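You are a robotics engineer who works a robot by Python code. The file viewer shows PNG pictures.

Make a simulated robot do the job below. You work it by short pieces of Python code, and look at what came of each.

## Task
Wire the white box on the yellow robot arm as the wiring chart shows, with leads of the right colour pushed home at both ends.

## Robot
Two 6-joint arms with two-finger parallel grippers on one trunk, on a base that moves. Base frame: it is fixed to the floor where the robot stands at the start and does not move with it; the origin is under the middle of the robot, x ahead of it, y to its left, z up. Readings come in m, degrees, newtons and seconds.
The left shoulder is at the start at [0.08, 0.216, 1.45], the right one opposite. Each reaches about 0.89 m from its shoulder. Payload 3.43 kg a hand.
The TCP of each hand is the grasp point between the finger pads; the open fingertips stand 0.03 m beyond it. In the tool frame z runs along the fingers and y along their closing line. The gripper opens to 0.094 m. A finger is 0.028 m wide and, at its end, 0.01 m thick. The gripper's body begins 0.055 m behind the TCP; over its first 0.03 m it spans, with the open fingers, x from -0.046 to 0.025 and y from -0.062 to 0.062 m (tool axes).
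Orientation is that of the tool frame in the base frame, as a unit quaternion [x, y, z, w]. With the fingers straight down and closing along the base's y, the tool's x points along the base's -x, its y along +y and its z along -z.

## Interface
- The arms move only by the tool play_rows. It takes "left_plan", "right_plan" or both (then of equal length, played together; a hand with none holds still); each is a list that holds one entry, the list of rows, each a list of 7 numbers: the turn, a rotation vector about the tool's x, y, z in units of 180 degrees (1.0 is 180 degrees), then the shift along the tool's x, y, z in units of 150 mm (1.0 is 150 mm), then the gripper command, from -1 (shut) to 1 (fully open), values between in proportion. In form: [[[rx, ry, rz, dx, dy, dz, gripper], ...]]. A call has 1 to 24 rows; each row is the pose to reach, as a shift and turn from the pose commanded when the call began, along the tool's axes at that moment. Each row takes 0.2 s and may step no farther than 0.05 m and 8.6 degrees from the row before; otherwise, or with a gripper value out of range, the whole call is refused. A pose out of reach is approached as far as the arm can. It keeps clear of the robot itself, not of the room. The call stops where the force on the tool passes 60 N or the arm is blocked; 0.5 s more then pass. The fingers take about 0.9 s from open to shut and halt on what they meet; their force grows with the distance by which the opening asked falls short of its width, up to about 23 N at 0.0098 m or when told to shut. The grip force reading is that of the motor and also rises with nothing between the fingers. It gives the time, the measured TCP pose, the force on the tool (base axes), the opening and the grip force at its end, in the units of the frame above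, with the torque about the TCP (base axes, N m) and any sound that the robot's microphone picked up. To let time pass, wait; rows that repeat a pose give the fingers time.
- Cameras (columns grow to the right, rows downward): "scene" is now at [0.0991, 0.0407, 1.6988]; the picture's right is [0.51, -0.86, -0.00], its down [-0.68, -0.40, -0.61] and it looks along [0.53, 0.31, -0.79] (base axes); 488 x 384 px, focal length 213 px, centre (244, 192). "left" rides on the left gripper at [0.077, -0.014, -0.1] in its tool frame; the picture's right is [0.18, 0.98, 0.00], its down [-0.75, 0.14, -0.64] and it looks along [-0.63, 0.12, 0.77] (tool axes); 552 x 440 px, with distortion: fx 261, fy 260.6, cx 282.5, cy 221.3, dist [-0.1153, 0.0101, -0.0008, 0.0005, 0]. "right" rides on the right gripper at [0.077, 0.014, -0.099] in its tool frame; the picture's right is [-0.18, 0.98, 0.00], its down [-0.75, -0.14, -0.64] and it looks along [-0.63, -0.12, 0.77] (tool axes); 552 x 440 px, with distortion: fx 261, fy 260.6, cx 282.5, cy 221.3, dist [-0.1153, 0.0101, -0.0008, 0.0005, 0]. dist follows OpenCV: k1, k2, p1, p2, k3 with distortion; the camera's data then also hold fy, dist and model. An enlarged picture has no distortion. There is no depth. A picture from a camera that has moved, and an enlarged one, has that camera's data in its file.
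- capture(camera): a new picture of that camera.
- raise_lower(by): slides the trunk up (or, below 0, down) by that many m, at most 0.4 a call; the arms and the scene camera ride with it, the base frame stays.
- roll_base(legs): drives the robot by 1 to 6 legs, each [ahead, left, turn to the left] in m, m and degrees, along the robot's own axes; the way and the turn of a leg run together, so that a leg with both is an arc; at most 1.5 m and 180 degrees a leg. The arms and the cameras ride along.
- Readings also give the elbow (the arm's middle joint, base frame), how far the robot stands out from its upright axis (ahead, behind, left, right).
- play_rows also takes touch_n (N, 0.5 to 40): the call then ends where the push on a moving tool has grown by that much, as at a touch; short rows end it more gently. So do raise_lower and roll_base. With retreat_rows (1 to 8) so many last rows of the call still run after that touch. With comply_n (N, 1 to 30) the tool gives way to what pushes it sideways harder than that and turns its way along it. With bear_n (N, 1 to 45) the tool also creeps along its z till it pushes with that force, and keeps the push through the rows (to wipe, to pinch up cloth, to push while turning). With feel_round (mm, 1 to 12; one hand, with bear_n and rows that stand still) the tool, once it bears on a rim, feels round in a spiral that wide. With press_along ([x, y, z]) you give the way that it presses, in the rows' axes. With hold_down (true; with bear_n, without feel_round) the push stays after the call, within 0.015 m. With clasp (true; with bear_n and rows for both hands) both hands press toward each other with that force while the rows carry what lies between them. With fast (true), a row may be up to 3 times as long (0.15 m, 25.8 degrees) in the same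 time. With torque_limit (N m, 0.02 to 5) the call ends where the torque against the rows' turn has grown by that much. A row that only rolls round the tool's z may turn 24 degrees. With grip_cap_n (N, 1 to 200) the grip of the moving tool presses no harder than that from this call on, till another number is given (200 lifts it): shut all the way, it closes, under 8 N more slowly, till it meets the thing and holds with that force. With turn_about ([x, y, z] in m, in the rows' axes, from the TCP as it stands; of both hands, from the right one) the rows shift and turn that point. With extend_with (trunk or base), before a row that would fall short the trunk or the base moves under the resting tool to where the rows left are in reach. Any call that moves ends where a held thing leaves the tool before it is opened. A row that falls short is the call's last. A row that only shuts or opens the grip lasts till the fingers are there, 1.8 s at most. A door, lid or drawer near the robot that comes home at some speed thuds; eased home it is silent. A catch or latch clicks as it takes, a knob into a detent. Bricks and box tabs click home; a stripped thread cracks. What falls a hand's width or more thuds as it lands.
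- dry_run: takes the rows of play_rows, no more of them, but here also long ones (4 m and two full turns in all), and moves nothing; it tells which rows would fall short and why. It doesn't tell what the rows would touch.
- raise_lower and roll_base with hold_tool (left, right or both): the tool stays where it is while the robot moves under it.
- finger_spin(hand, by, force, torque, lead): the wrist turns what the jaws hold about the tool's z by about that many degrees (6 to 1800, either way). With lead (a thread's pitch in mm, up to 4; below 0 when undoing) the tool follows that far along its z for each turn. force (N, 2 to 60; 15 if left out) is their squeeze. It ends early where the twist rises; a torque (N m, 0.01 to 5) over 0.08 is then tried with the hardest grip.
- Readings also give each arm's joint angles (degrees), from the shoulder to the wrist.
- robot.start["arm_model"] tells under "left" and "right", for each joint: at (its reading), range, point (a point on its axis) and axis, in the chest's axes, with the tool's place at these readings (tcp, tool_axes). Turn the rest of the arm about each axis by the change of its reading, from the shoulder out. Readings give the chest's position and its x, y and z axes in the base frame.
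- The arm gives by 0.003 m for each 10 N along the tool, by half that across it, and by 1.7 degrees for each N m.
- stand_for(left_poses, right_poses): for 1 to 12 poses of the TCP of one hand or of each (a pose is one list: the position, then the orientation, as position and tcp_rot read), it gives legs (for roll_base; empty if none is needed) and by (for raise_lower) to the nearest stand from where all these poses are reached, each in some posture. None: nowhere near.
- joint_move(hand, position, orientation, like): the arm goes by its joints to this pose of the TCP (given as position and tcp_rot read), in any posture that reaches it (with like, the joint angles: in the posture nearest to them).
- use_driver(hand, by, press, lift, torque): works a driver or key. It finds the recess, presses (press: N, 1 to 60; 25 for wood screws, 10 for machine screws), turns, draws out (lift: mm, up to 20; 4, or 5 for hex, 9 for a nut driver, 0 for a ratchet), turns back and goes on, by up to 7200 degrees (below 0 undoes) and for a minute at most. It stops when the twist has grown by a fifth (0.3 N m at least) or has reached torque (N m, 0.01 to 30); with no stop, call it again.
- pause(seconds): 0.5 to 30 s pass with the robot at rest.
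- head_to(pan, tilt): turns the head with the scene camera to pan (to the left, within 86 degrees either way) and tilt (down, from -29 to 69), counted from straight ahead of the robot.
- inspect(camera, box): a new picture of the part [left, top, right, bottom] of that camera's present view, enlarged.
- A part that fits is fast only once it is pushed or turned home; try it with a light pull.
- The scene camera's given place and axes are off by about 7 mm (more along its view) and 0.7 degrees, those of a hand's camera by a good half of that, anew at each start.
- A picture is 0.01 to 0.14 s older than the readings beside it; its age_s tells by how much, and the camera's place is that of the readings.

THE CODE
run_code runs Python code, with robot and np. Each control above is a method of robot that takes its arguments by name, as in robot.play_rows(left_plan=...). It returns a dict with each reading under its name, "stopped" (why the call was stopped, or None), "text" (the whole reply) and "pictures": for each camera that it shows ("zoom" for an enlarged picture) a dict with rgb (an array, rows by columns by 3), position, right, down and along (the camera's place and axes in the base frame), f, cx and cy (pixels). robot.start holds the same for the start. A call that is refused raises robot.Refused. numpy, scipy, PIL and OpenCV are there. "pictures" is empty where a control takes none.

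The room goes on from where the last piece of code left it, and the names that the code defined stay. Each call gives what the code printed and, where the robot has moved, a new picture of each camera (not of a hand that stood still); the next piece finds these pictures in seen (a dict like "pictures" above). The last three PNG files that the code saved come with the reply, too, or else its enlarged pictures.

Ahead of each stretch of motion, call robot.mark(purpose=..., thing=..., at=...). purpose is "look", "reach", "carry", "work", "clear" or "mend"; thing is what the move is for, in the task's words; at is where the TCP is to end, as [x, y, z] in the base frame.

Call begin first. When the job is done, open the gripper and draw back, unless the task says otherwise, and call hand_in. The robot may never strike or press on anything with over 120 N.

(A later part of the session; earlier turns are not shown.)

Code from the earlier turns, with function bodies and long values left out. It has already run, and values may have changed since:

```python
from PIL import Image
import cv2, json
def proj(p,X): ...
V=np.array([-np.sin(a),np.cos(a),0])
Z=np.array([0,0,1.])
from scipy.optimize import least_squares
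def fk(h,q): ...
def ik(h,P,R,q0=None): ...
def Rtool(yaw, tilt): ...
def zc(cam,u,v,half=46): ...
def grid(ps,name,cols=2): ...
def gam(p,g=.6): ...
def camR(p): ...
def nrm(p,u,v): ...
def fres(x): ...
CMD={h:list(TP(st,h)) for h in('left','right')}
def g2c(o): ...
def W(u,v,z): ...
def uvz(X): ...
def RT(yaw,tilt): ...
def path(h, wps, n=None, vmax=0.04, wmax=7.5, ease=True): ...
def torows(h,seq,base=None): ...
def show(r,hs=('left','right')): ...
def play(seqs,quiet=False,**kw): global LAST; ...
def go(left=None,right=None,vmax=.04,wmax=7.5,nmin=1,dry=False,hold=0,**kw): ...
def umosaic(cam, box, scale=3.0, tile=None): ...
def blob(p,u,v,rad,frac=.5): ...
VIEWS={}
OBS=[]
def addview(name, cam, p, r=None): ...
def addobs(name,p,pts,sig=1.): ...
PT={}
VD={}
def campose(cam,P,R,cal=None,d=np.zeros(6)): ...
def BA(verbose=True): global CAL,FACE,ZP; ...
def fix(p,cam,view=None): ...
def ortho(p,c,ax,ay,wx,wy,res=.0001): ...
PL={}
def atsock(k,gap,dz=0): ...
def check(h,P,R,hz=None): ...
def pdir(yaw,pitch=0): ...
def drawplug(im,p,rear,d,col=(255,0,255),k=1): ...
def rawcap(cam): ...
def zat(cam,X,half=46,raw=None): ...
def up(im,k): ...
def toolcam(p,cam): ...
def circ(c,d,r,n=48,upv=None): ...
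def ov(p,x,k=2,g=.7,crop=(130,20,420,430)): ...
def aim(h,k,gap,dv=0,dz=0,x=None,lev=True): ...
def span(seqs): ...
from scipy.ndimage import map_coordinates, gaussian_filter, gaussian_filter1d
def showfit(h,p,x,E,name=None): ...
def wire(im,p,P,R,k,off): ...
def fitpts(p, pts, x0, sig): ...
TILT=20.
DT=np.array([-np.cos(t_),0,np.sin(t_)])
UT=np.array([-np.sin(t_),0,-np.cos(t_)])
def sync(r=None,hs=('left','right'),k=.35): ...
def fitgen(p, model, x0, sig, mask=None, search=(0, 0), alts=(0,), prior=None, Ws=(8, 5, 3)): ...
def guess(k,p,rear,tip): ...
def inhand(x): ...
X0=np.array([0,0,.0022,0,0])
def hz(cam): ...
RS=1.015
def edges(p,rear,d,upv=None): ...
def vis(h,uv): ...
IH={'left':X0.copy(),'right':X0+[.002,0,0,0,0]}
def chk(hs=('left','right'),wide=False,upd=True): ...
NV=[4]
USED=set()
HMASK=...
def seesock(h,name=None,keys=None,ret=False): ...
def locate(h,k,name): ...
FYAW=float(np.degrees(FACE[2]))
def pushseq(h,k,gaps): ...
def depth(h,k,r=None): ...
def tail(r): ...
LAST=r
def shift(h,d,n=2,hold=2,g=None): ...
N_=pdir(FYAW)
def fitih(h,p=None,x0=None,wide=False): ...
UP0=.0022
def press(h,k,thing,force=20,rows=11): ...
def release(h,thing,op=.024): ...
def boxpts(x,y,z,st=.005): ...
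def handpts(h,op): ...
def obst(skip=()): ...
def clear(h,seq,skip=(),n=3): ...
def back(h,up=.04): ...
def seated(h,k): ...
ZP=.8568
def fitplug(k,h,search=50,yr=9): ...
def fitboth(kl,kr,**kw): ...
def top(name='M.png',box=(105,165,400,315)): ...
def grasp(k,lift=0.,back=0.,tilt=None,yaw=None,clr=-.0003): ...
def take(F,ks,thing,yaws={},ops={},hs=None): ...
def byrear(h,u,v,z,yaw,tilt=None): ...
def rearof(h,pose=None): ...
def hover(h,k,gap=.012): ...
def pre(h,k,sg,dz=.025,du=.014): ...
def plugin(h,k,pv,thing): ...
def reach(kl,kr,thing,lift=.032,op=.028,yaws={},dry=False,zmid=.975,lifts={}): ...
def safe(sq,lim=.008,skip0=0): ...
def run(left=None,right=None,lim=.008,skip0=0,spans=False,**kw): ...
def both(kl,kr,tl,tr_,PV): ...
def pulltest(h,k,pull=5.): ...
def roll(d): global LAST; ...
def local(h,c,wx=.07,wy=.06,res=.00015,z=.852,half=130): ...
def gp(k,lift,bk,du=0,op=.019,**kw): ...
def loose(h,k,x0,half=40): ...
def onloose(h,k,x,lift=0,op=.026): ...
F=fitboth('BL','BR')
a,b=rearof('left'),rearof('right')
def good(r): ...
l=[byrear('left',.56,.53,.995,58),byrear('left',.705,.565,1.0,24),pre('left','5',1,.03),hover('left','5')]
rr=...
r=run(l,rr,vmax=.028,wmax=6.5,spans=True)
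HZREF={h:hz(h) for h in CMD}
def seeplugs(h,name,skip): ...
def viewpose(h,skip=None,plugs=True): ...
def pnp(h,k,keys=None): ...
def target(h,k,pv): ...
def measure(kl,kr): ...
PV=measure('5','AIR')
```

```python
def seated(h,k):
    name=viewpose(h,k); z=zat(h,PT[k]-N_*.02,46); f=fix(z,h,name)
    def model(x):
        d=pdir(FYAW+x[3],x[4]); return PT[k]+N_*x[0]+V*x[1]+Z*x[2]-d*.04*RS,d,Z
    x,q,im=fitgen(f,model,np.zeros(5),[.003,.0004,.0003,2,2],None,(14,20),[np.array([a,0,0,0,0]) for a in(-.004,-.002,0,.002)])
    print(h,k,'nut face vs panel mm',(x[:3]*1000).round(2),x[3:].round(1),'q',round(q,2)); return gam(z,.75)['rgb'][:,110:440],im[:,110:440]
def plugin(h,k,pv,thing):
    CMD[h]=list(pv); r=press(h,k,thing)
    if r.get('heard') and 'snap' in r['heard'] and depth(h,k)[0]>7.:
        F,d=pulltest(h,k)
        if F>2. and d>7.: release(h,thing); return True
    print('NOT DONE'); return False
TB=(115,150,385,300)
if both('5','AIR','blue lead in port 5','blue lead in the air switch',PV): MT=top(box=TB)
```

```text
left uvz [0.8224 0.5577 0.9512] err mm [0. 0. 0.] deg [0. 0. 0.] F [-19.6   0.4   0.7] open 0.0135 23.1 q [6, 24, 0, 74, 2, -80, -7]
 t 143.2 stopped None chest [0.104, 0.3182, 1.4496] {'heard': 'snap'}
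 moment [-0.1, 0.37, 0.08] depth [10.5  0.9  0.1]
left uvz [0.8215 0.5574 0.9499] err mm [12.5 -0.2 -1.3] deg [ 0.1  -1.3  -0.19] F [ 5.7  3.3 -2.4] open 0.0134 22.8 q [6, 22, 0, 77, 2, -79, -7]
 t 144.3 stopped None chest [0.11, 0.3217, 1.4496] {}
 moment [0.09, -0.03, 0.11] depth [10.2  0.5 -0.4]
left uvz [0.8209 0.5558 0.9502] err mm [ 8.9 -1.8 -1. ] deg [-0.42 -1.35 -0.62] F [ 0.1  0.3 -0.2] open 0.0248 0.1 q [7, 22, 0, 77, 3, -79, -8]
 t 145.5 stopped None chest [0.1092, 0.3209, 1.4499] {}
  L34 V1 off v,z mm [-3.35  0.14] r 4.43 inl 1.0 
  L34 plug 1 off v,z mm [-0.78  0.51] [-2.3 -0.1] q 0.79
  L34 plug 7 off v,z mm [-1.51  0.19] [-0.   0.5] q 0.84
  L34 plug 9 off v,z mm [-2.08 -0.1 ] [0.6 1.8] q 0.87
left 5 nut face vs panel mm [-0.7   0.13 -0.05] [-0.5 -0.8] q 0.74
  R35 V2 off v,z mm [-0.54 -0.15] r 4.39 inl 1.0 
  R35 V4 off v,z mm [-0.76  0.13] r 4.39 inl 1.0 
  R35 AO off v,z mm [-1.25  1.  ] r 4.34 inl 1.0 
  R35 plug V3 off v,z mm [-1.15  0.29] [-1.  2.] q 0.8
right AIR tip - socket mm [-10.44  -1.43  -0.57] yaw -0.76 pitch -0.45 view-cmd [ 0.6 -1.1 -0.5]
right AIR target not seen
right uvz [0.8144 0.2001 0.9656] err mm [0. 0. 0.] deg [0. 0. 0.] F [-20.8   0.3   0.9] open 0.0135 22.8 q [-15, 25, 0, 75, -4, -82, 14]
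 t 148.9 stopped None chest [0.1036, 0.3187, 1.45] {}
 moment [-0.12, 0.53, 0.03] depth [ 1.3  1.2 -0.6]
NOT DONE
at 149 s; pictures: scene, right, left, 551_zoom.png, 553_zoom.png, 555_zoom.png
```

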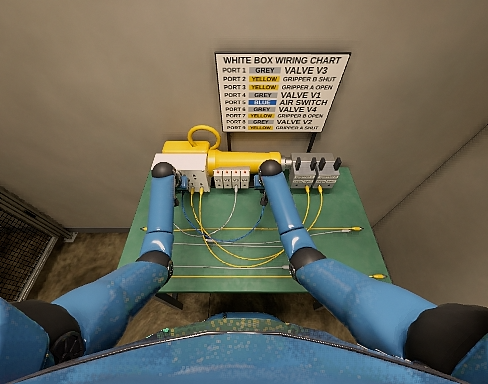

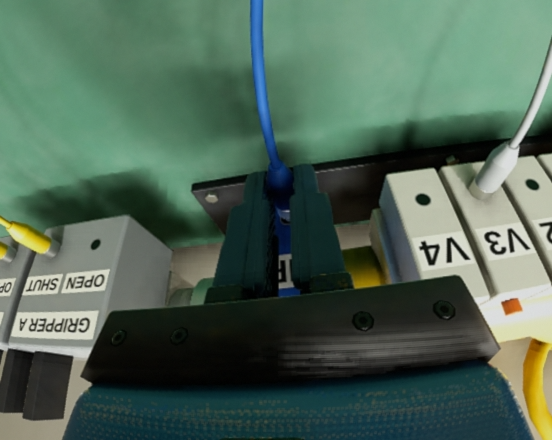

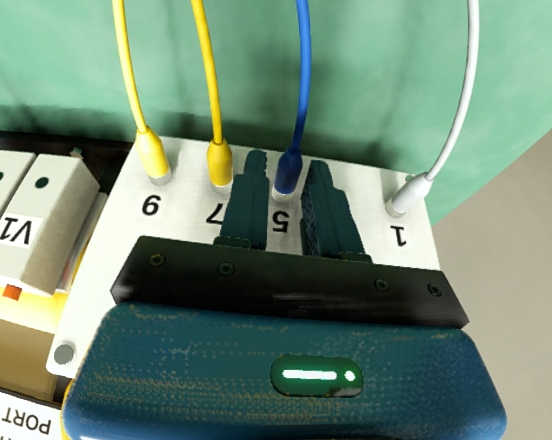

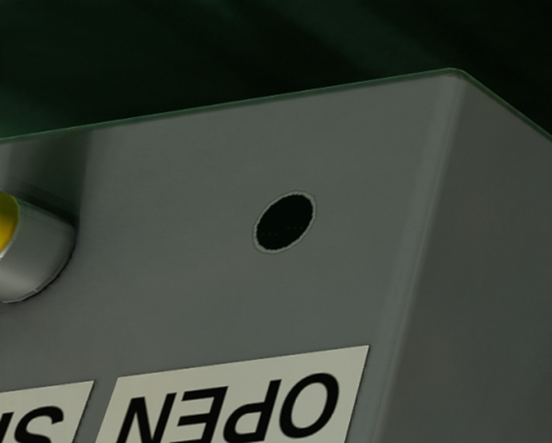

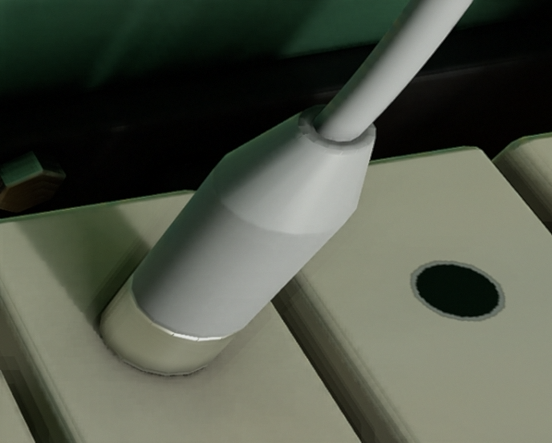

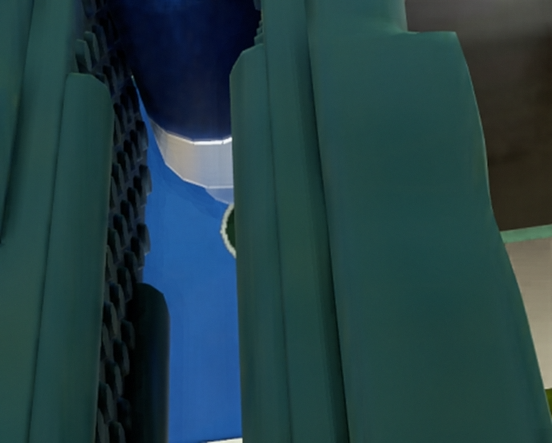

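```python
ims=chk(['right']); pv=pnp('right','AIR'); t=target('right','AIR',pv)
z=gam(hz('right'),.7)
Image.fromarray(np.hstack([up(z['rgb'][230:443,170:383],4),np.pad(up(t[1],3),((0,192),(0,0),(0,0)))])).save('o.png')
```

```text
right in hand mm [ 0.42 -0.03  2.27] deg [-0.08 -0.6 ] q 0.92
  R36 V2 off v,z mm [-0.69  0.02] r 4.39 inl 0.96 
  R36 V4 off v,z mm [-0.82  0.14] r 4.39 inl 0.96 
  R36 AO off v,z mm [-0.82  0.7 ] r 4.33 inl 1.0 
  R36 plug V3 off v,z mm [-1.24  0.29] [-0.8  1.9] q 0.83
right AIR tip - socket mm [ 1.23  2.04 -1.24] yaw 0.53 pitch -1.42 view-cmd [ 0.   0.7 -0.7]
right AIR target arc: n 17 off v,z mm [-0.06 -0.11]
at 149 s; pictures: o.png
```

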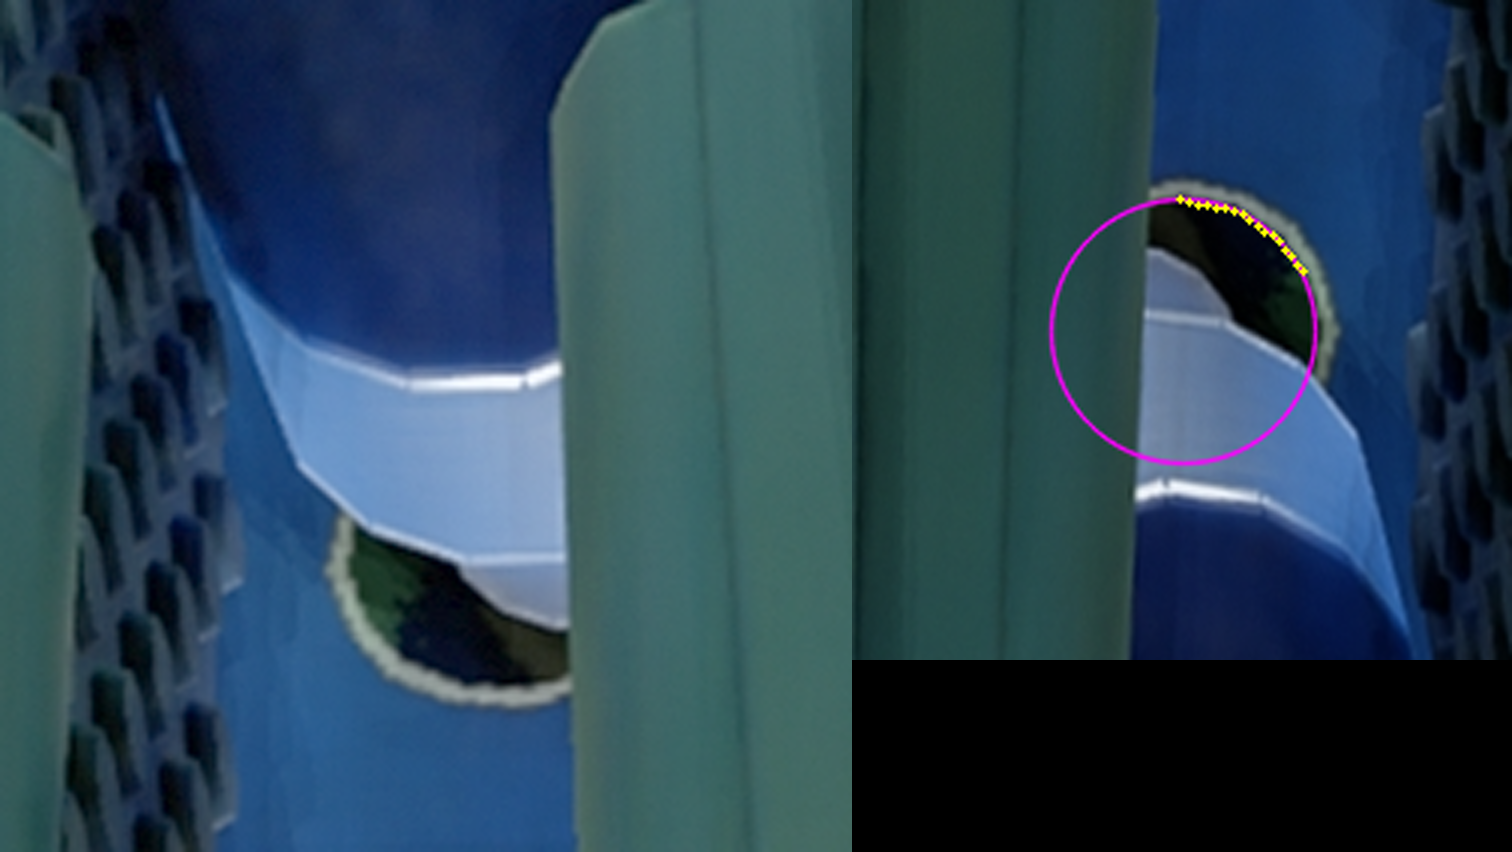

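```python
robot.mark(purpose='mend',thing='blue plug, aim again at the air switch',at=aim('right','AIR',.002)[0].tolist())
P,R=CMD['right']; d1=-N_*.0135; d2=d1-V*.0018+Z*.0007
r=play({'right':[(P+d1*.5,R,0.),(P+d1,R,0.),(P+d2,R,0.),(P+d2,R,0.)]})
ims=chk(['right']); pv=pnp('right','AIR'); t=target('right','AIR',pv); Image.fromarray(up(t[1],2)).save('o.png')
```

```text
right uvz [0.8088 0.1975 0.967 ] err mm [ 7.9 -0.7  0.7] deg [ 0.17 -1.53  0.06] F [ 0.2 -0.3 -0.5] open 0.0135 22.5 q [-15, 23, 0, 79, -5, -82, 14]
 t 150.0 stopped None chest [0.1079, 0.3196, 1.45] {}
right in hand mm [ 0.41 -0.01  2.28] deg [-0.07 -0.56] q 0.92
  R37 V2 off v,z mm [ 0.05 -0.72] r 4.4 inl 1.0 
  R37 V4 off v,z mm [-0.2  -0.76] r 4.4 inl 0.98 
  R37 AO off v,z mm [-1.16 -0.78] r 4.35 inl 1.0 
  R37 plug V3 off v,z mm [-0.43 -0.55] [-0.5  1.5] q 0.83
right AIR tip - socket mm [-3.12 -1.13  0.35] yaw 0.41 pitch -0.02 view-cmd [ 8.5 -0.5 -0.7]
right AIR target not seen
at 150 s; pictures: scene, right, o.png
```

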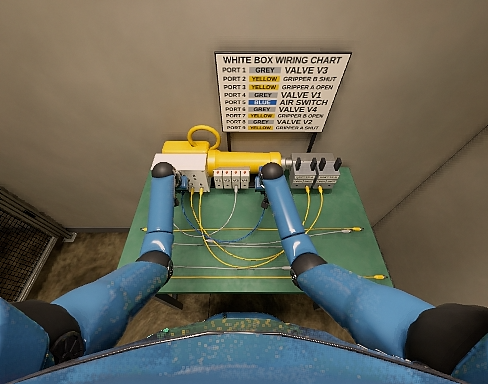

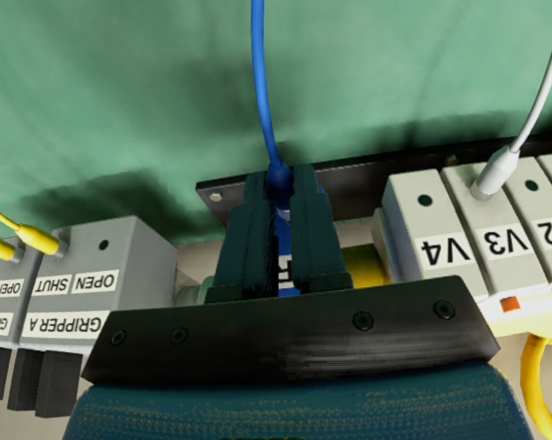

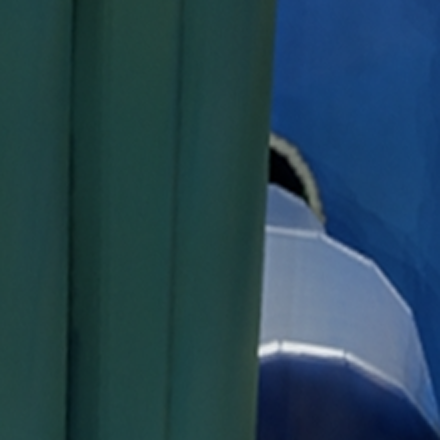

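```python
def press(h,k,thing,force=20,rows=9,dv=0.,gaps=(.006,.002,0,-.002,-.004,-.004)):
    robot.mark(purpose='work',thing=thing,at=aim(h,k,-.01)[0].tolist())
    r=play({h:[(*aim(h,k,g,dv=dv),0.) for g in gaps]},quiet=True); F=-np.array(r[h+'_force'])@N_
    print(' fed in: push',round(F,1),'depth',depth(h,k))
    if F>3.5: USED.add(k); return r
    r=play({h:[(*CMD[h],0.)]*rows},bear_n=force,press_along=DT.tolist()); USED.add(k)
    print(' moment',r[h+'_moment'],'depth',depth(h,k)); return r
def plugin(h,k,pv,thing,**kw):
    CMD[h]=list(pv); r=press(h,k,thing,**kw)
    if r.get('heard') and 'snap' in r['heard'] and depth(h,k)[0]>7.:
        F,d=pulltest(h,k)
        if F>2. and d>7.: release(h,thing); return True
    print('NOT DONE'); return False
if plugin('right','AIR',pv,'blue lead in the air switch',dv=-.0004,gaps=(.0015,0,-.002,-.004,-.004)):
    b=seated('right','AIR'); Image.fromarray(np.hstack(b)).save('o.png'); MT=top(box=TB)
```

```text
fed in: push 4.1 depth [3.8 0.6 0.5]
NOT DONE
at 151 s; pictures: scene, right
```

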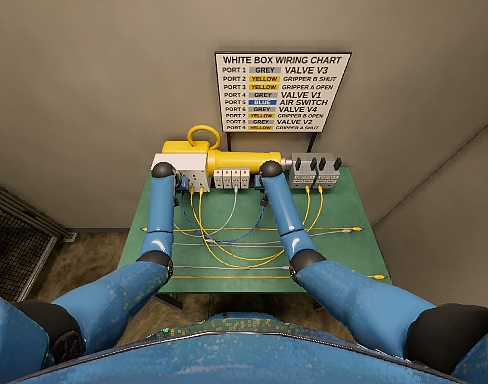

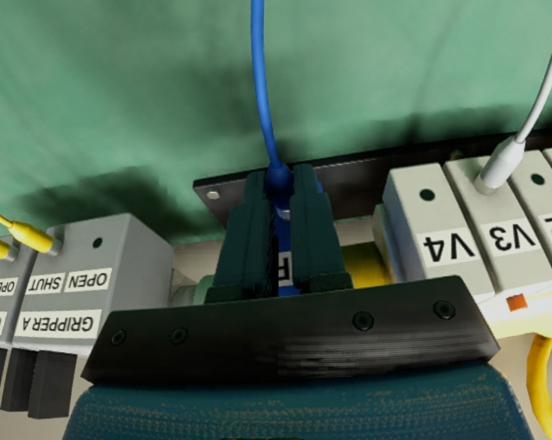

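```python
show(LAST,['right']); pv=pnp('right','AIR'); t=target('right','AIR',pv); Image.fromarray(up(t[1],2)).save('o.png')
```

```text
right uvz [0.8165 0.1997 0.966 ] err mm [-0.8  1.   0.8] deg [-0.04  0.37 -0.02] F [-4.1 -0.2 -0.5] open 0.0135 22.7 q [-15, 24, 0, 76, -5, -81, 14]
 t 151.1 stopped None chest [0.1055, 0.3192, 1.4504] {}
  R38 V2 off v,z mm [ 0.97 -0.72] r 4.43 inl 0.96 
  R38 V4 off v,z mm [ 0.03 -0.63] r 4.42 inl 1.0 
  R38 AO off v,z mm [-1.8 -0.4] r 4.35 inl 1.0 
  R38 plug V3 off v,z mm [ 0.04 -0.44] [-0.6  1.8] q 0.84
right AIR tip - socket mm [ 3.47 -0.03 -0.25] yaw -0.11 pitch -0.25 view-cmd [-1.2  0.4 -0.1]
right AIR target not seen
at 151 s; pictures: o.png
```

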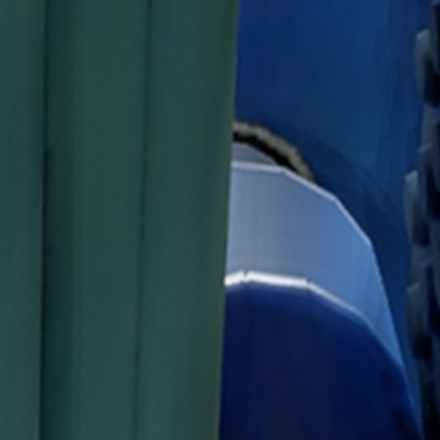

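```python
def finish(h,k,thing,rows=9):
    r=play({h:[(*CMD[h],0.)]*rows},bear_n=20,press_along=DT.tolist()); USED.add(k); print(' moment',r[h+'_moment'],'depth',depth(h,k))
    if r.get('heard') and 'snap' in r['heard'] and depth(h,k)[0]>7.:
        F,d=pulltest(h,k)
        if F>2. and d>7.: release(h,thing); return True
    print('NOT DONE'); return False
if finish('right','AIR','blue lead in the air switch'):
    b=seated('right','AIR'); Image.fromarray(np.hstack(b)).save('o.png'); MT=top(box=TB)
```

```text
right uvz [0.8235 0.1991 0.9654] err mm [0. 0. 0.] deg [0. 0. 0.] F [-18.7  -0.1  -0.4] open 0.0135 23.4 q [-14, 27, 0, 73, -5, -81, 14]
 t 153.1 stopped None chest [0.1052, 0.3181, 1.4497] {'heard': 'snap'}
 moment [-0.11, 0.31, 0.01] depth [10.5  0.1 -0.5]
right uvz [0.8232 0.1998 0.9653] err mm [12.6  0.8 -0.1] deg [ 0.1  -1.3  -0.07] F [ 5.  -0.3 -1.4] open 0.0135 23.1 q [-15, 25, 0, 76, -5, -80, 14]
 t 154.2 stopped None chest [0.1097, 0.3201, 1.4502] {}
 moment [0.0, -0.04, 0.0] depth [10.8  0.8  0.3]
right uvz [0.8237 0.1999 0.9649] err mm [10.1  0.8 -0.5] deg [ 0.18 -0.72 -0.19] F [-0.4  0.1 -0.2] open 0.0245 0.0 q [-15, 25, 0, 75, -5, -80, 14]
 t 155.1 stopped None chest [0.1079, 0.3212, 1.4495] {}
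  R39 V4 off v,z mm [-1.22 -1.36] r 4.44 inl 1.0 
  R39 AO off v,z mm [-3.58 -0.91] r 4.38 inl 1.0 
  R39 plug V3 off v,z mm [-1.28 -1.19] [-1.1  2. ] q 0.85
right AIR nut face vs panel mm [ 0.21 -0.04  0.03] [0. 0.] q 0.84
at 155 s; pictures: scene, right, o.png, M.png
```

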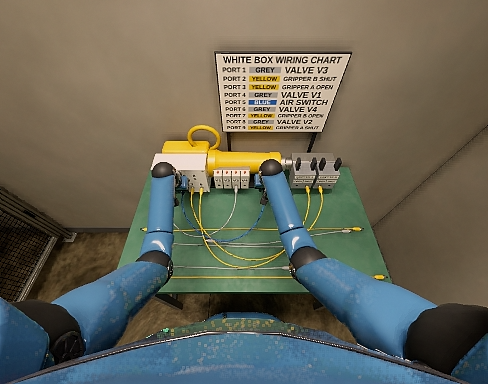

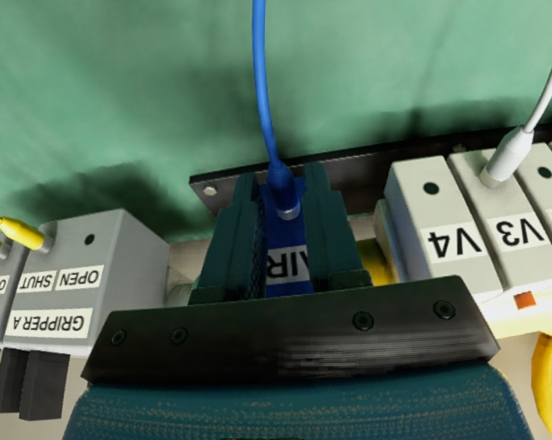

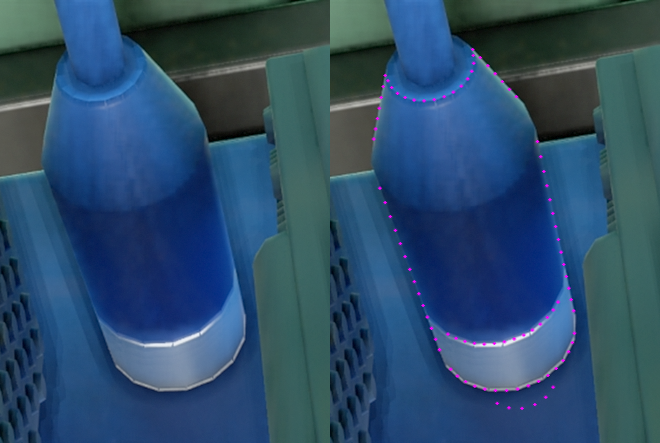

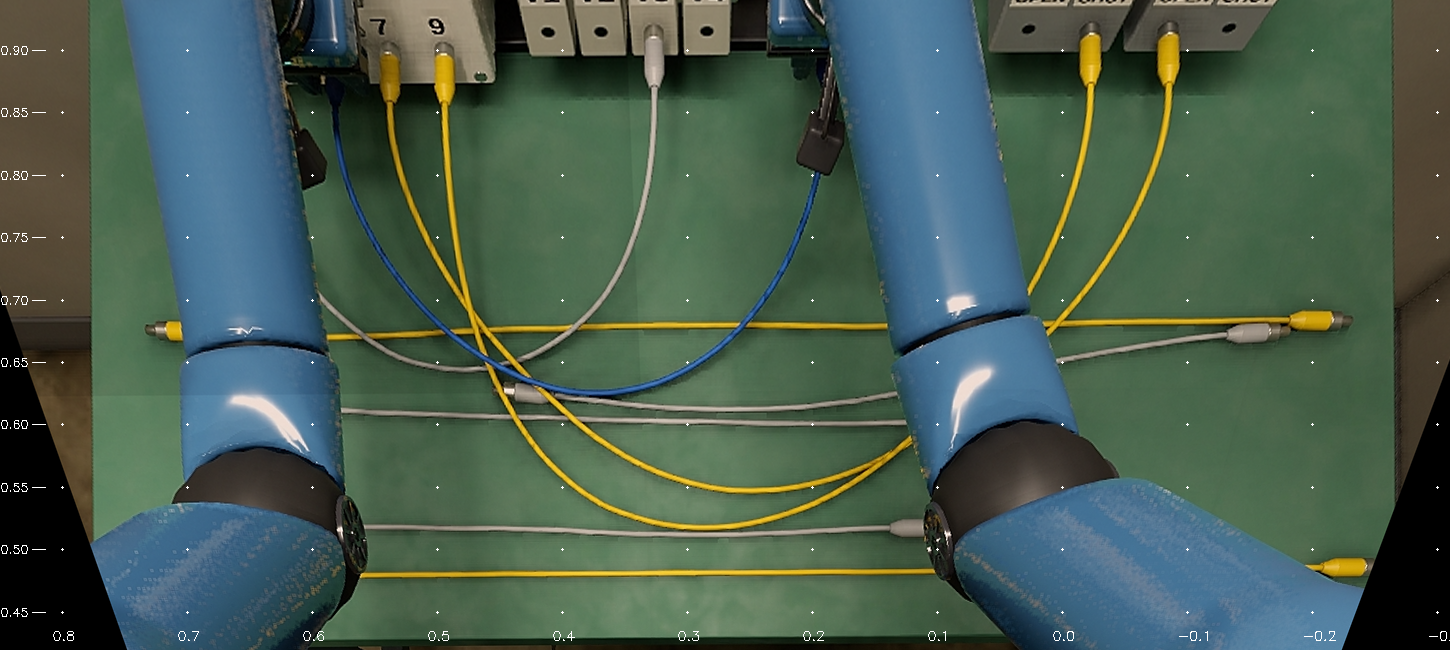

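```python
PL['Y2L']=[.675,.684,88.]; PL['Y2R']=[.683,-.182,-90.]
hl=(*grasp('Y2L',.032),.028); hr_=(*grasp('Y2R',.032),.028)
l=[back('left',.05),(W(.735,.65,.99),RT(48,TILT),.028),hl]
rr=[back('right',.05),(W(.735,-.04,1.005),RT(-50,TILT),.028),hr_]
robot.mark(purpose='reach',thing='yellow lead for port 3 and gripper A open',at=hl[0].tolist())
r=run(l,rr,skip0=2,vmax=.035,wmax=7.5); sync(); F=fitboth('Y2L','Y2R'); Image.fromarray(local('right',(.683,-.19),.06,.045,z=ZP)).save('s.png')
```

```text
16 rows; every row is in reach
left least clearance 32.3 ('finger', 'cable1', 10)
right least clearance 34.1 ('finger', 'cableBO', 10)
left uvz [0.675  0.699  0.9158] err mm [-0.5  1.4  1.5] deg [-0.09  0.17  0.13] F [-0.5 -0.1  0. ] open 0.0276 0.0 q [17, 12, 0, 85, -19, -91, 70]
right uvz [ 0.6819 -0.1961  0.9171] err mm [-1.1 -0.6  2.8] deg [-0.36 -0.    0.19] F [ 0.4 -0.4  0.4] open 0.0284 0.1 q [25, 18, 0, 78, -18, -87, 65]
 t 158.7 stopped None chest [0.1077, 0.3211, 1.4495] {}
Y2L fit [0.6708 0.6825 0.8563] 87.3 -0.1 q 0.93 moved mm [-4.2 -1.5] cam-vs-cmd [-1.   3.  -0.8]
Y2R fit [ 0.6827 -0.1795  0.8568] -90.9 -0.14 q 0.95 moved mm [-0.3  2.5] cam-vs-cmd [ 0.1 -2.3  1.6]
at 159 s; pictures: scene, right, left, o.png, s.png
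```

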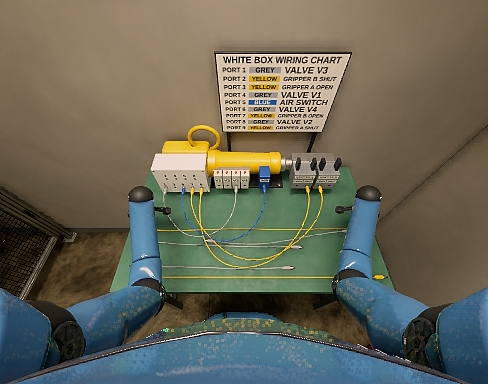

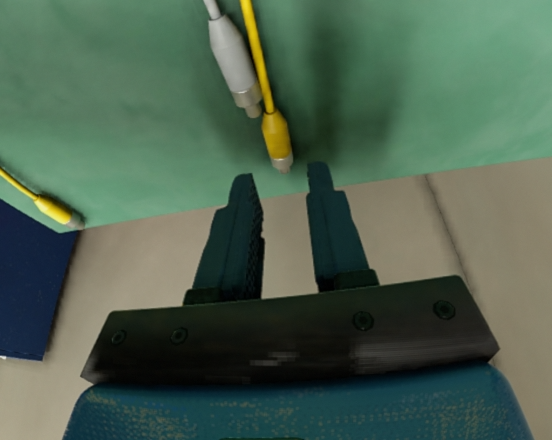

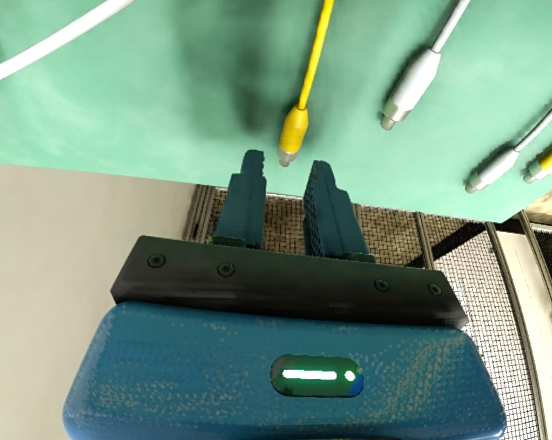

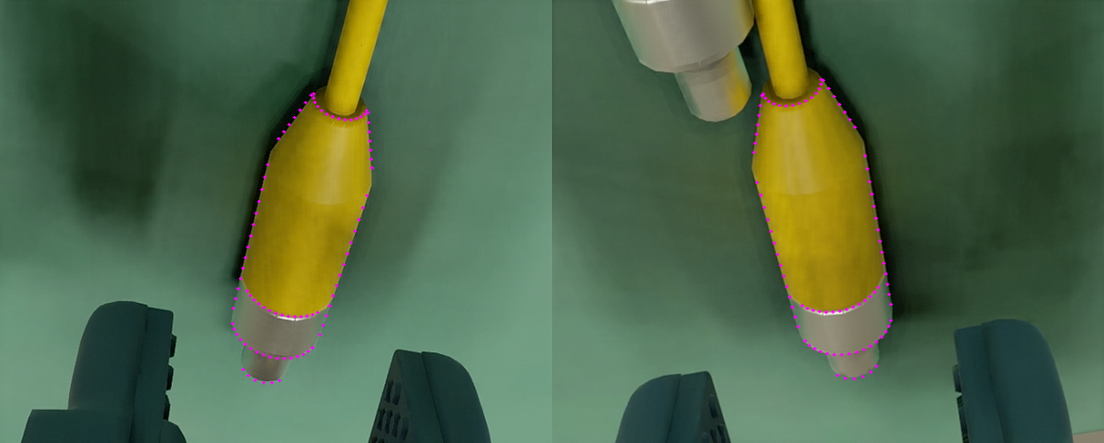

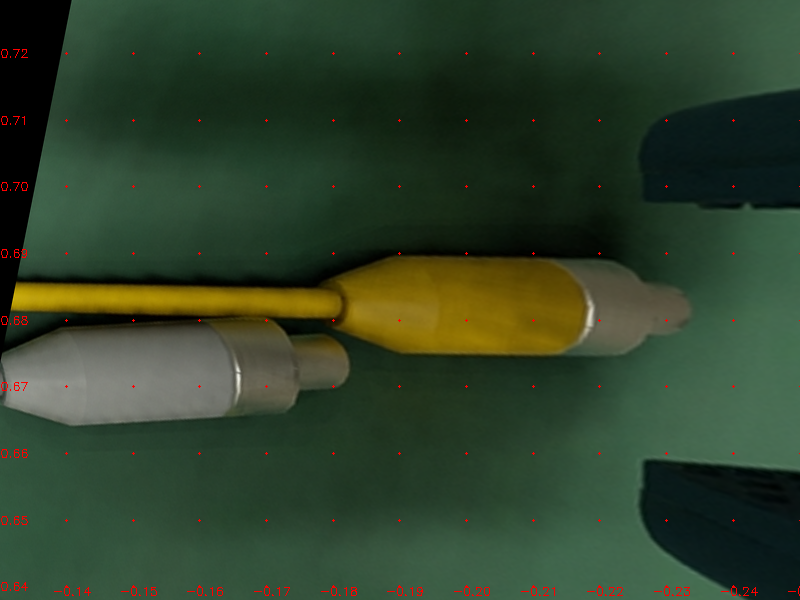

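```python
r=take(F,{'left':'Y2L','right':'Y2R'},'yellow lead for port 3 and gripper A open')
a,b=rearof('left'),rearof('right'); print(a,b,np.linalg.norm(a-b))
if good(r):
    robot.mark(purpose='carry',thing='yellow lead to port 3 and gripper A open',at=aim('left','3',.012)[0].tolist())
    l=[byrear('left',a[0],a[1]-.009,.89,89),byrear('left',.625,.672,.94,88),byrear('left',.492,.67,.945,82)]
    rr=[byrear('right',b[0],b[1]+.001,.89,-90),byrear('right',.63,-.177,.94,-88),byrear('right',.492,-.176,.945,-82)]
    r=run(l,rr,vmax=.02,wmax=4,spans=True); MT=top(box=TB)
```

```text
left clearance [(('body', 'cable1'), np.float64(49.2), 5)]
right clearance [(('cam', 'cableBO'), np.float64(46.2), 5)]
left uvz [0.6726 0.6954 0.8825] err mm [ 1.2 -0.6  0.2] deg [0.06 0.05 0.47] F [1.2 0.4 0.6] open 0.0131 22.6 q [17, 12, 0, 80, -19, -85, 72]
right uvz [ 0.6821 -0.1909  0.8833] err mm [-0.3  2.2  1. ] deg [0.18 0.1  0.13] F [-1.1  0.5 -0.1] open 0.0132 22.9 q [24, 18, 0, 71, -18, -82, 68]
 t 160.9 stopped None chest [0.1076, 0.3209, 1.4495] {}
left in hand mm [0.48 0.06 2.15] deg [0.02 0.11] q 0.84
right in hand mm [ 0.99 -0.11  2.19] deg [0.03 0.92] q 0.85
[0.6707 0.683  0.8562] [ 0.6826 -0.1805  0.856 ] 0.8635276658021444
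14 rows; every row is in reach
[0.86  0.855 0.852 0.851 0.85  0.849 0.848 0.848 0.847 0.847 0.846 0.846 0.846 0.846]
left least clearance 49.1 ('body', 'cable1', 1)
right least clearance 49.9 ('cam', 'cableBO', 1)
left uvz [0.4951 0.6789 0.9735] err mm [ 1.3 -4.   2.4] deg [ 0.47 -0.11  0.57] F [-0.5  0.2 -0.6] open 0.0131 23.0 q [25, -16, 0, 126, -17, -98, 53]
right uvz [ 0.4926 -0.1882  0.97  ] err mm [-1.3  0.2 -1.3] deg [0.02 0.09 0.07] F [ 0.   0.  -0.2] open 0.0132 22.9 q [40, -8, 0, 119, -13, -96, 39]
 t 164.3 stopped None chest [0.1077, 0.3211, 1.4495] {}
at 164 s; pictures: scene, right, left, o.png, M.png
```

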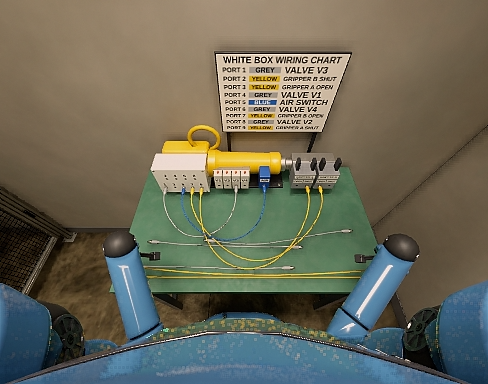

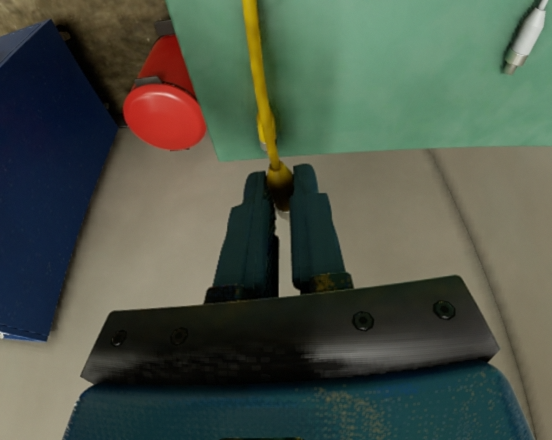

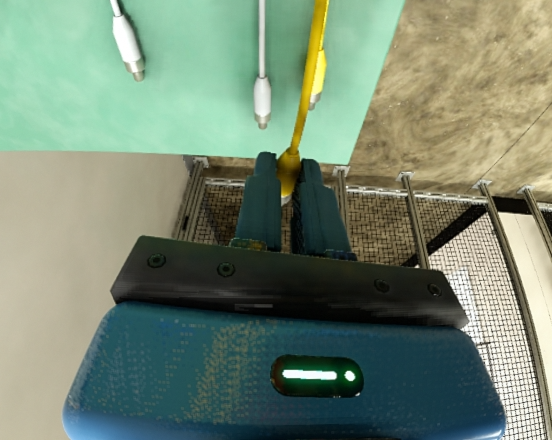

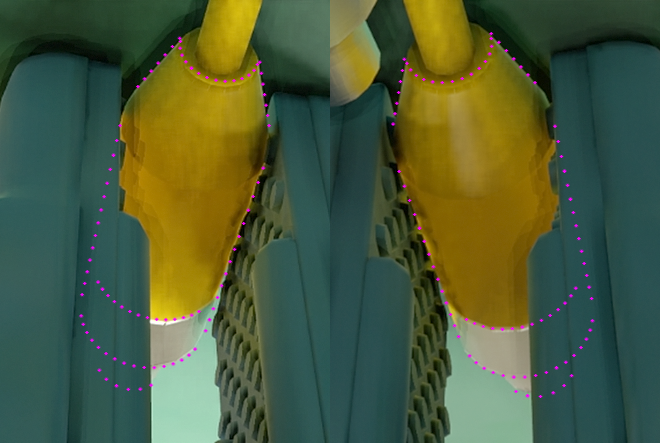

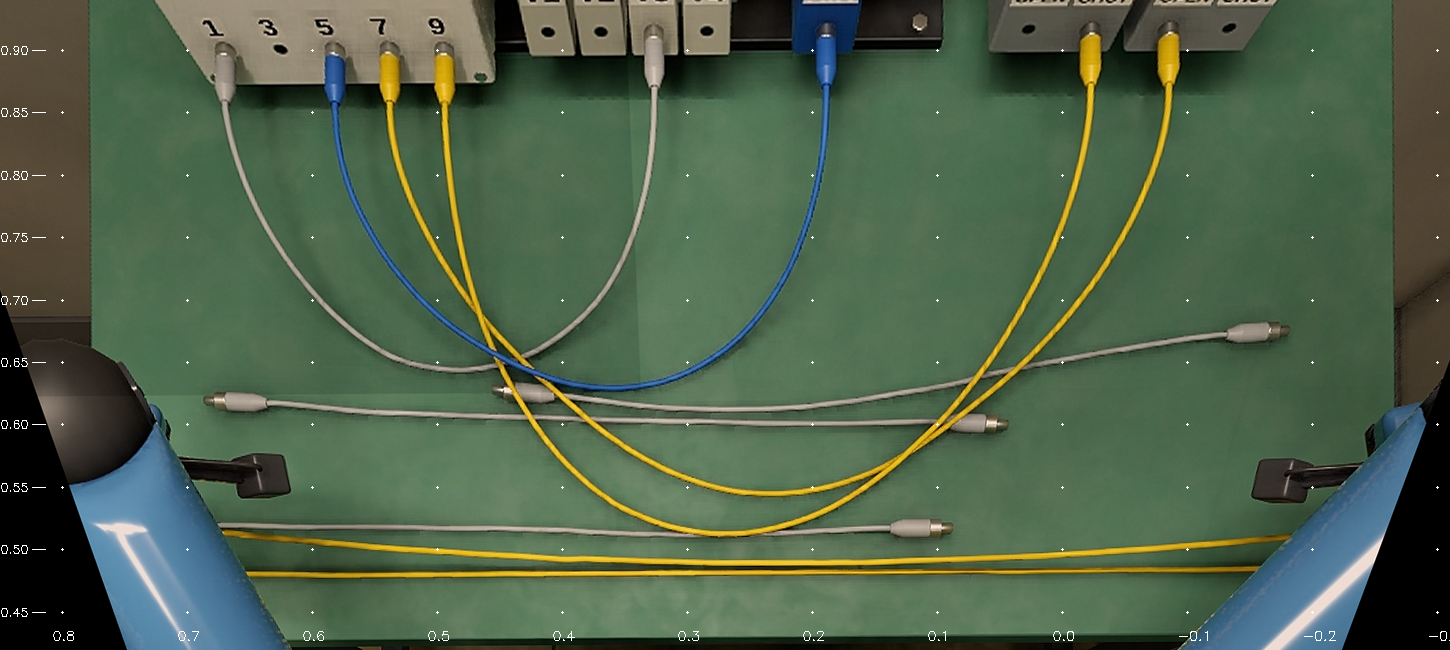

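```python
ims=chk()
l=[byrear('left',.575,.665,1.015,62),byrear('left',.72,.618,1.012,22),pre('left','3',1,.035,.012),hover('left','3')]
rr=[byrear('right',.575,-.138,1.015,-62),byrear('right',.72,-.01,1.02,-24),pre('right','AO',-1,.035,.012),hover('right','AO')]
r=run(l,rr,vmax=.028,wmax=6.5,spans=True); PV=measure('3','AO')
```

```text
left in hand mm [ 0.75 -0.02  2.2 ] deg [-0.05 -0.61] q 0.75
right in hand mm [ 0.96 -0.15  2.14] deg [0.05 0.68] q 0.78
19 rows; every row is in reach
[0.844 0.837 0.829 0.818 0.805 0.789 0.768 0.746 0.721 0.696 0.671 0.646 0.622 0.598 0.576 0.557 0.547 0.544 0.543]
left least clearance 16.0 ('finger', 'plug1', 18)
right least clearance 19.4 ('finger', 'plugAS', 19)
left uvz [0.8003 0.5938 0.9506] err mm [ 1.9 -2.9  0.3] deg [-0.06  0.06  0.48] F [-0.2 -0.9 -0.5] open 0.013 23.2 q [11, 20, 0, 81, 4, -80, -10]
right uvz [0.8021 0.0548 0.9649] err mm [-0.1  1.2 -0.6] deg [-0.21 -0.38  0.06] F [-0.8 -0.1  0.4] open 0.0132 22.6 q [2, 20, 0, 84, 1, -84, -2]
 t 168.5 stopped None chest [0.1078, 0.321, 1.4495] {}
left in hand mm [0.44 0.02 2.02] deg [0.19 0.98] q 0.65
right in hand mm [ 0.97 -0.1   2.4 ] deg [-0.71 -0.22] q 0.82
  L40 8 off v,z mm [ 0.09 -0.96] r 4.33 inl 1.0 
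  L40 plug 7 off v,z mm [-0.02 -0.83] [-0.5 -0. ] q 0.7
  L40 plug 9 off v,z mm [-0.1  -1.08] [-0.   0.6] q 0.87
left 3 tip - socket mm [-9.27 -3.51  0.36] yaw 0.86 pitch 1.59 view-cmd [ 2.3 -4.  -0.3]
left 3 target arc: n 32 off v,z mm [-0.19 -0.17]
  R41 BS off v,z mm [-0.85 -0.24] r 4.34 inl 1.0 
  R41 plug AIR off v,z mm [ 1.14 -0.49] [0.3 0.4] q 0.89
  R41 plug BO off v,z mm [-0.18 -0.08] [0.8 0.9] q 0.89
right AO tip - socket mm [-10.91   0.47  -0.35] yaw -0.8 pitch -0.6 view-cmd [ 0.2  1.  -0.3]
right AO target arc: n 26 off v,z mm [ 0.25 -0.13]
at 169 s; pictures: scene, right, left, o.png
```

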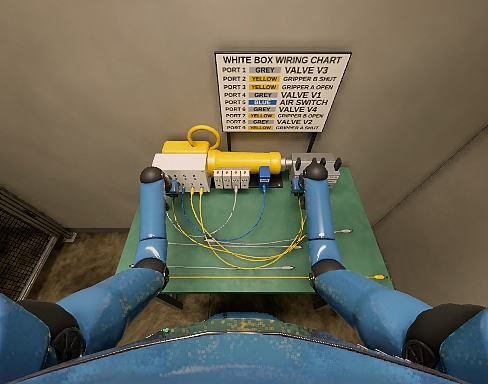

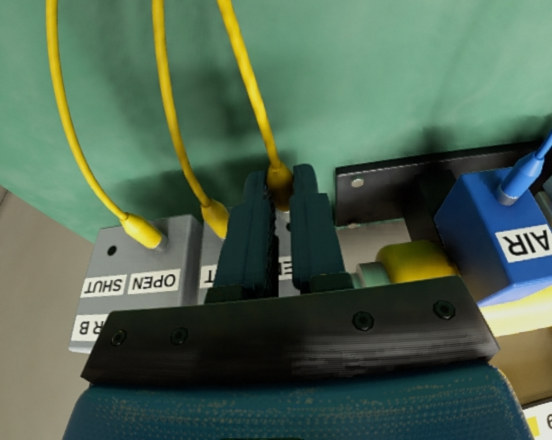

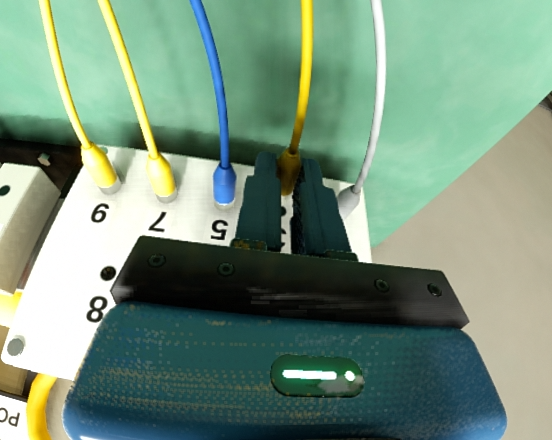

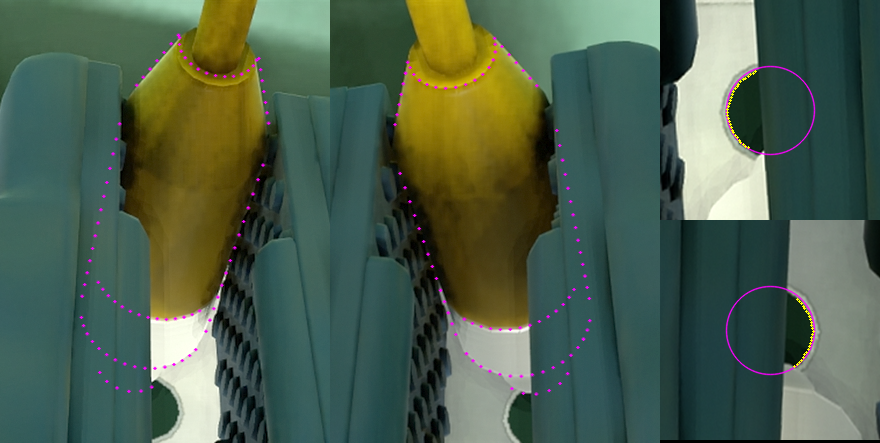

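```python
def fitih(h,p=None,x0=None,wide=False):
    p=p or hz(h); x0=IH[h] if x0 is None else x0; best=None
    for pt0 in(np.arange(-8,8.1,2) if wide else[-1.5,-.5,.5]):
        alts=[np.array([f,0,0,0,0]) for f in([-.004,-.002,0,.002,.004] if wide else[-.001,0,.001])]
        x,q,im=fitgen(p,lambda x:(*inhand(x),UT),[x0[0],0,UP0,0,pt0],[.003,.0004,.0003,.5,1.5],lambda P:vis(h,P),(4,30 if wide else 14),alts,prior=np.array([x0[0],0,UP0,0,pt0]),Ws=(5,4,3))
        if best is None or q>best[1]: best=(x,q,im)
    x,q,im=best; print(h,'in hand mm',(x[:3]*1000).round(2),'deg',x[3:].round(2),'q',round(q,2)); return x,im[:,110:440]
def tipoff(h,k,pv):
    rear,d=inhand(IH[h]); e=pv[0]+pv[1]@(rear+d*.05*RS)-PT[k]; return e-N_*(e@N_),e@N_
def look(h,k):
    USED.add(k); pv=pnp(h,k); USED.discard(k); t=target(h,k,pv)
    if t[0] is not None and np.abs(t[0]).max()<.0012: pv=(pv[0]-.6*(V*t[0][0]+Z*t[0][1]),pv[1])
    return pv
def plugin(h,k,thing):
    chk([h]); CMD[h]=list(look(h,k)); robot.mark(purpose='work',thing=thing,at=aim(h,k,-.01)[0].tolist())
    play({h:[(*aim(h,k,g),0.) for g in(.007,.0045,.0035)]},quiet=True)
    pv=look(h,k); e,d=tipoff(h,k,pv); CMD[h]=list(pv)
    if np.linalg.norm(e)>.0008:
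        P,R=pv; play({h:[(P-e*.75+N_*max(0,-d-.0022),R,0.),(P-e*.75+N_*max(0,-d-.001),R,0.)]},quiet=True)
    return finish(h,k,thing,11)
def both(kl,kr,tl,tr_):
    if not plugin('left',kl,tl): return False
    a=seated('left',kl)
    if not plugin('right',kr,tr_): return False
    b=seated('right',kr); Image.fromarray(np.hstack([*a,*b])).save('o.png'); return True
if both('3','AO','yellow lead in port 3','yellow lead in gripper A open'): MT=top(box=TB)
```

```text
left in hand mm [ 0.58 -0.1   2.24] deg [ 0.33 -0.9 ] q 0.88
  L42 8 off v,z mm [ 0.09 -0.95] r 4.33 inl 1.0 
  L42 plug 7 off v,z mm [ 0.01 -0.76] [-0.4  0.1] q 0.68
  L42 plug 9 off v,z mm [-0.09 -1.1 ] [0.  0.6] q 0.89
left 3 tip - socket mm [-9.13 -3.55 -0.44] yaw 1.0 pitch -0.28 view-cmd [ 2.3 -4.  -0.3]
left 3 target arc: n 32 off v,z mm [-0.19 -0.19]
  L43 8 off v,z mm [-1.52  1.  ] r 4.38 inl 1.0 
  L43 plug 5 off v,z mm [-0.98  0.54] [-0.8  0.9] q 0.91
  L43 plug 7 off v,z mm [-1.41  0.51] [-0.2  0.3] q 0.77
  L43 plug 9 off v,z mm [-1.78  0.4 ] [0.4 1.1] q 0.83
left 3 tip - socket mm [-3.53  1.28  0.02] yaw -0.3 pitch -0.1 view-cmd [-0.7  1.5  0.1]
left 3 target not seen
left uvz [0.8207 0.5965 0.9519] err mm [0. 0. 0.] deg [0. 0. 0.] F [-19.9  -0.3   1.6] open 0.013 23.4 q [11, 25, 0, 73, 4, -79, -11]
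 t 172.7 stopped None chest [0.1037, 0.3197, 1.451] {'heard': 'snap'}
 moment [-0.1, 0.36, 0.04] depth [10.4 -0.4  0.8]
left uvz [0.8188 0.5972 0.9501] err mm [11.7  0.7 -1.8] deg [ 0.3  -1.44 -0.04] F [ 6.   2.  -3.1] open 0.0131 23.2 q [11, 23, 0, 76, 4, -78, -12]
 t 173.8 stopped None chest [0.1109, 0.3209, 1.4509] {}
 moment [0.05, -0.06, 0.08] depth [ 9.2  0.4 -0. ]
left uvz [0.8192 0.5967 0.9509] err mm [ 9.1  0.2 -1. ] deg [ 0.3  -1.44 -0.04] F [0.3 0.3 0.4] open 0.0245 0.0 q [11, 23, 0, 76, 4, -78, -11]
 t 174.8 stopped None chest [0.1085, 0.3212, 1.4501] {}
  L44 8 off v,z mm [ 0.12 -0.27] r 4.38 inl 0.98 
  L44 plug 5 off v,z mm [ 0.63 -0.61] [-0.9  0.6] q 0.9
  L44 plug 7 off v,z mm [ 0.59 -0.13] [0.2 1. ] q 0.86
  L44 plug 9 off v,z mm [-0.07 -0.89] [0.3 1. ] q 0.8
left 3 nut face vs panel mm [-0.16  0.08 -0.06] [-0.3  0. ] q 0.8
right in hand mm [ 1.06 -0.03  2.37] deg [-0.28 -0.04] q 0.91
  R45 BS off v,z mm [-0.8   1.13] r 4.29 inl 1.0 
  R45 plug BO off v,z mm [-0.71  1.24] [0.2 0.5] q 0.85
right AO tip - socket mm [-10.87   0.34  -1.18] yaw -0.35 pitch -0.48 view-cmd [ 0.2  0.6 -1.2]
right AO target arc: n 27 off v,z mm [-0.22  0.02]
  R46 BS off v,z mm [-2.04 -0.09] r 4.34 inl 1.0 
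  R46 plug BO off v,z mm [-1.59  0.03] [0.5 0.8] q 0.87
right AO tip - socket mm [-3.   -0.36 -0.01] yaw -0.03 pitch -0.2 view-cmd [-0.2 -0.4  0.1]
right AO target arc: n 12 off v,z mm [-0.13 -0.58]
right uvz [0.8237 0.0541 0.9658] err mm [0. 0. 0.] deg [0. 0. 0.] F [-19.   -0.3   1.5] open 0.0135 22.8 q [2, 24, 0, 77, 1, -82, -3]
 t 178.3 stopped None chest [0.1038, 0.3193, 1.4493] {'heard': 'snap'}
 moment [-0.07, 0.28, -0.04] depth [10.2  0.8 -0.2]
right uvz [0.8237 0.0536 0.9657] err mm [13.1 -0.4 -0.1] deg [ 0.   -1.18 -0.09] F [ 4.5 -1.6 -1.5] open 0.0134 22.8 q [2, 23, 0, 79, 1, -82, -2]
 t 179.4 stopped None chest [0.1086, 0.32, 1.4503] {}
 moment [-0.03, -0.04, -0.06] depth [10.7  0.2  0.5]
right uvz [0.8238 0.0542 0.9661] err mm [10.2  0.1  0.3] deg [ 0.02 -1.18 -0.2 ] F [-0.2 -0.3  0.6] open 0.0241 0.1 q [2, 23, 0, 79, 1, -82, -2]
 t 180.2 stopped None chest [0.1084, 0.3191, 1.4503] {}
  R47 BS off v,z mm [-1.26  0.37] r 4.34 inl 1.0 
  R47 plug BO off v,z mm [-0.69  0.58] [0.6 0.8] q 0.86
right AO nut face vs panel mm [0.12 0.37 0.03] [ 0.  -0.3] q 0.86
at 180 s; pictures: scene, right, left, o.png, M.png
```

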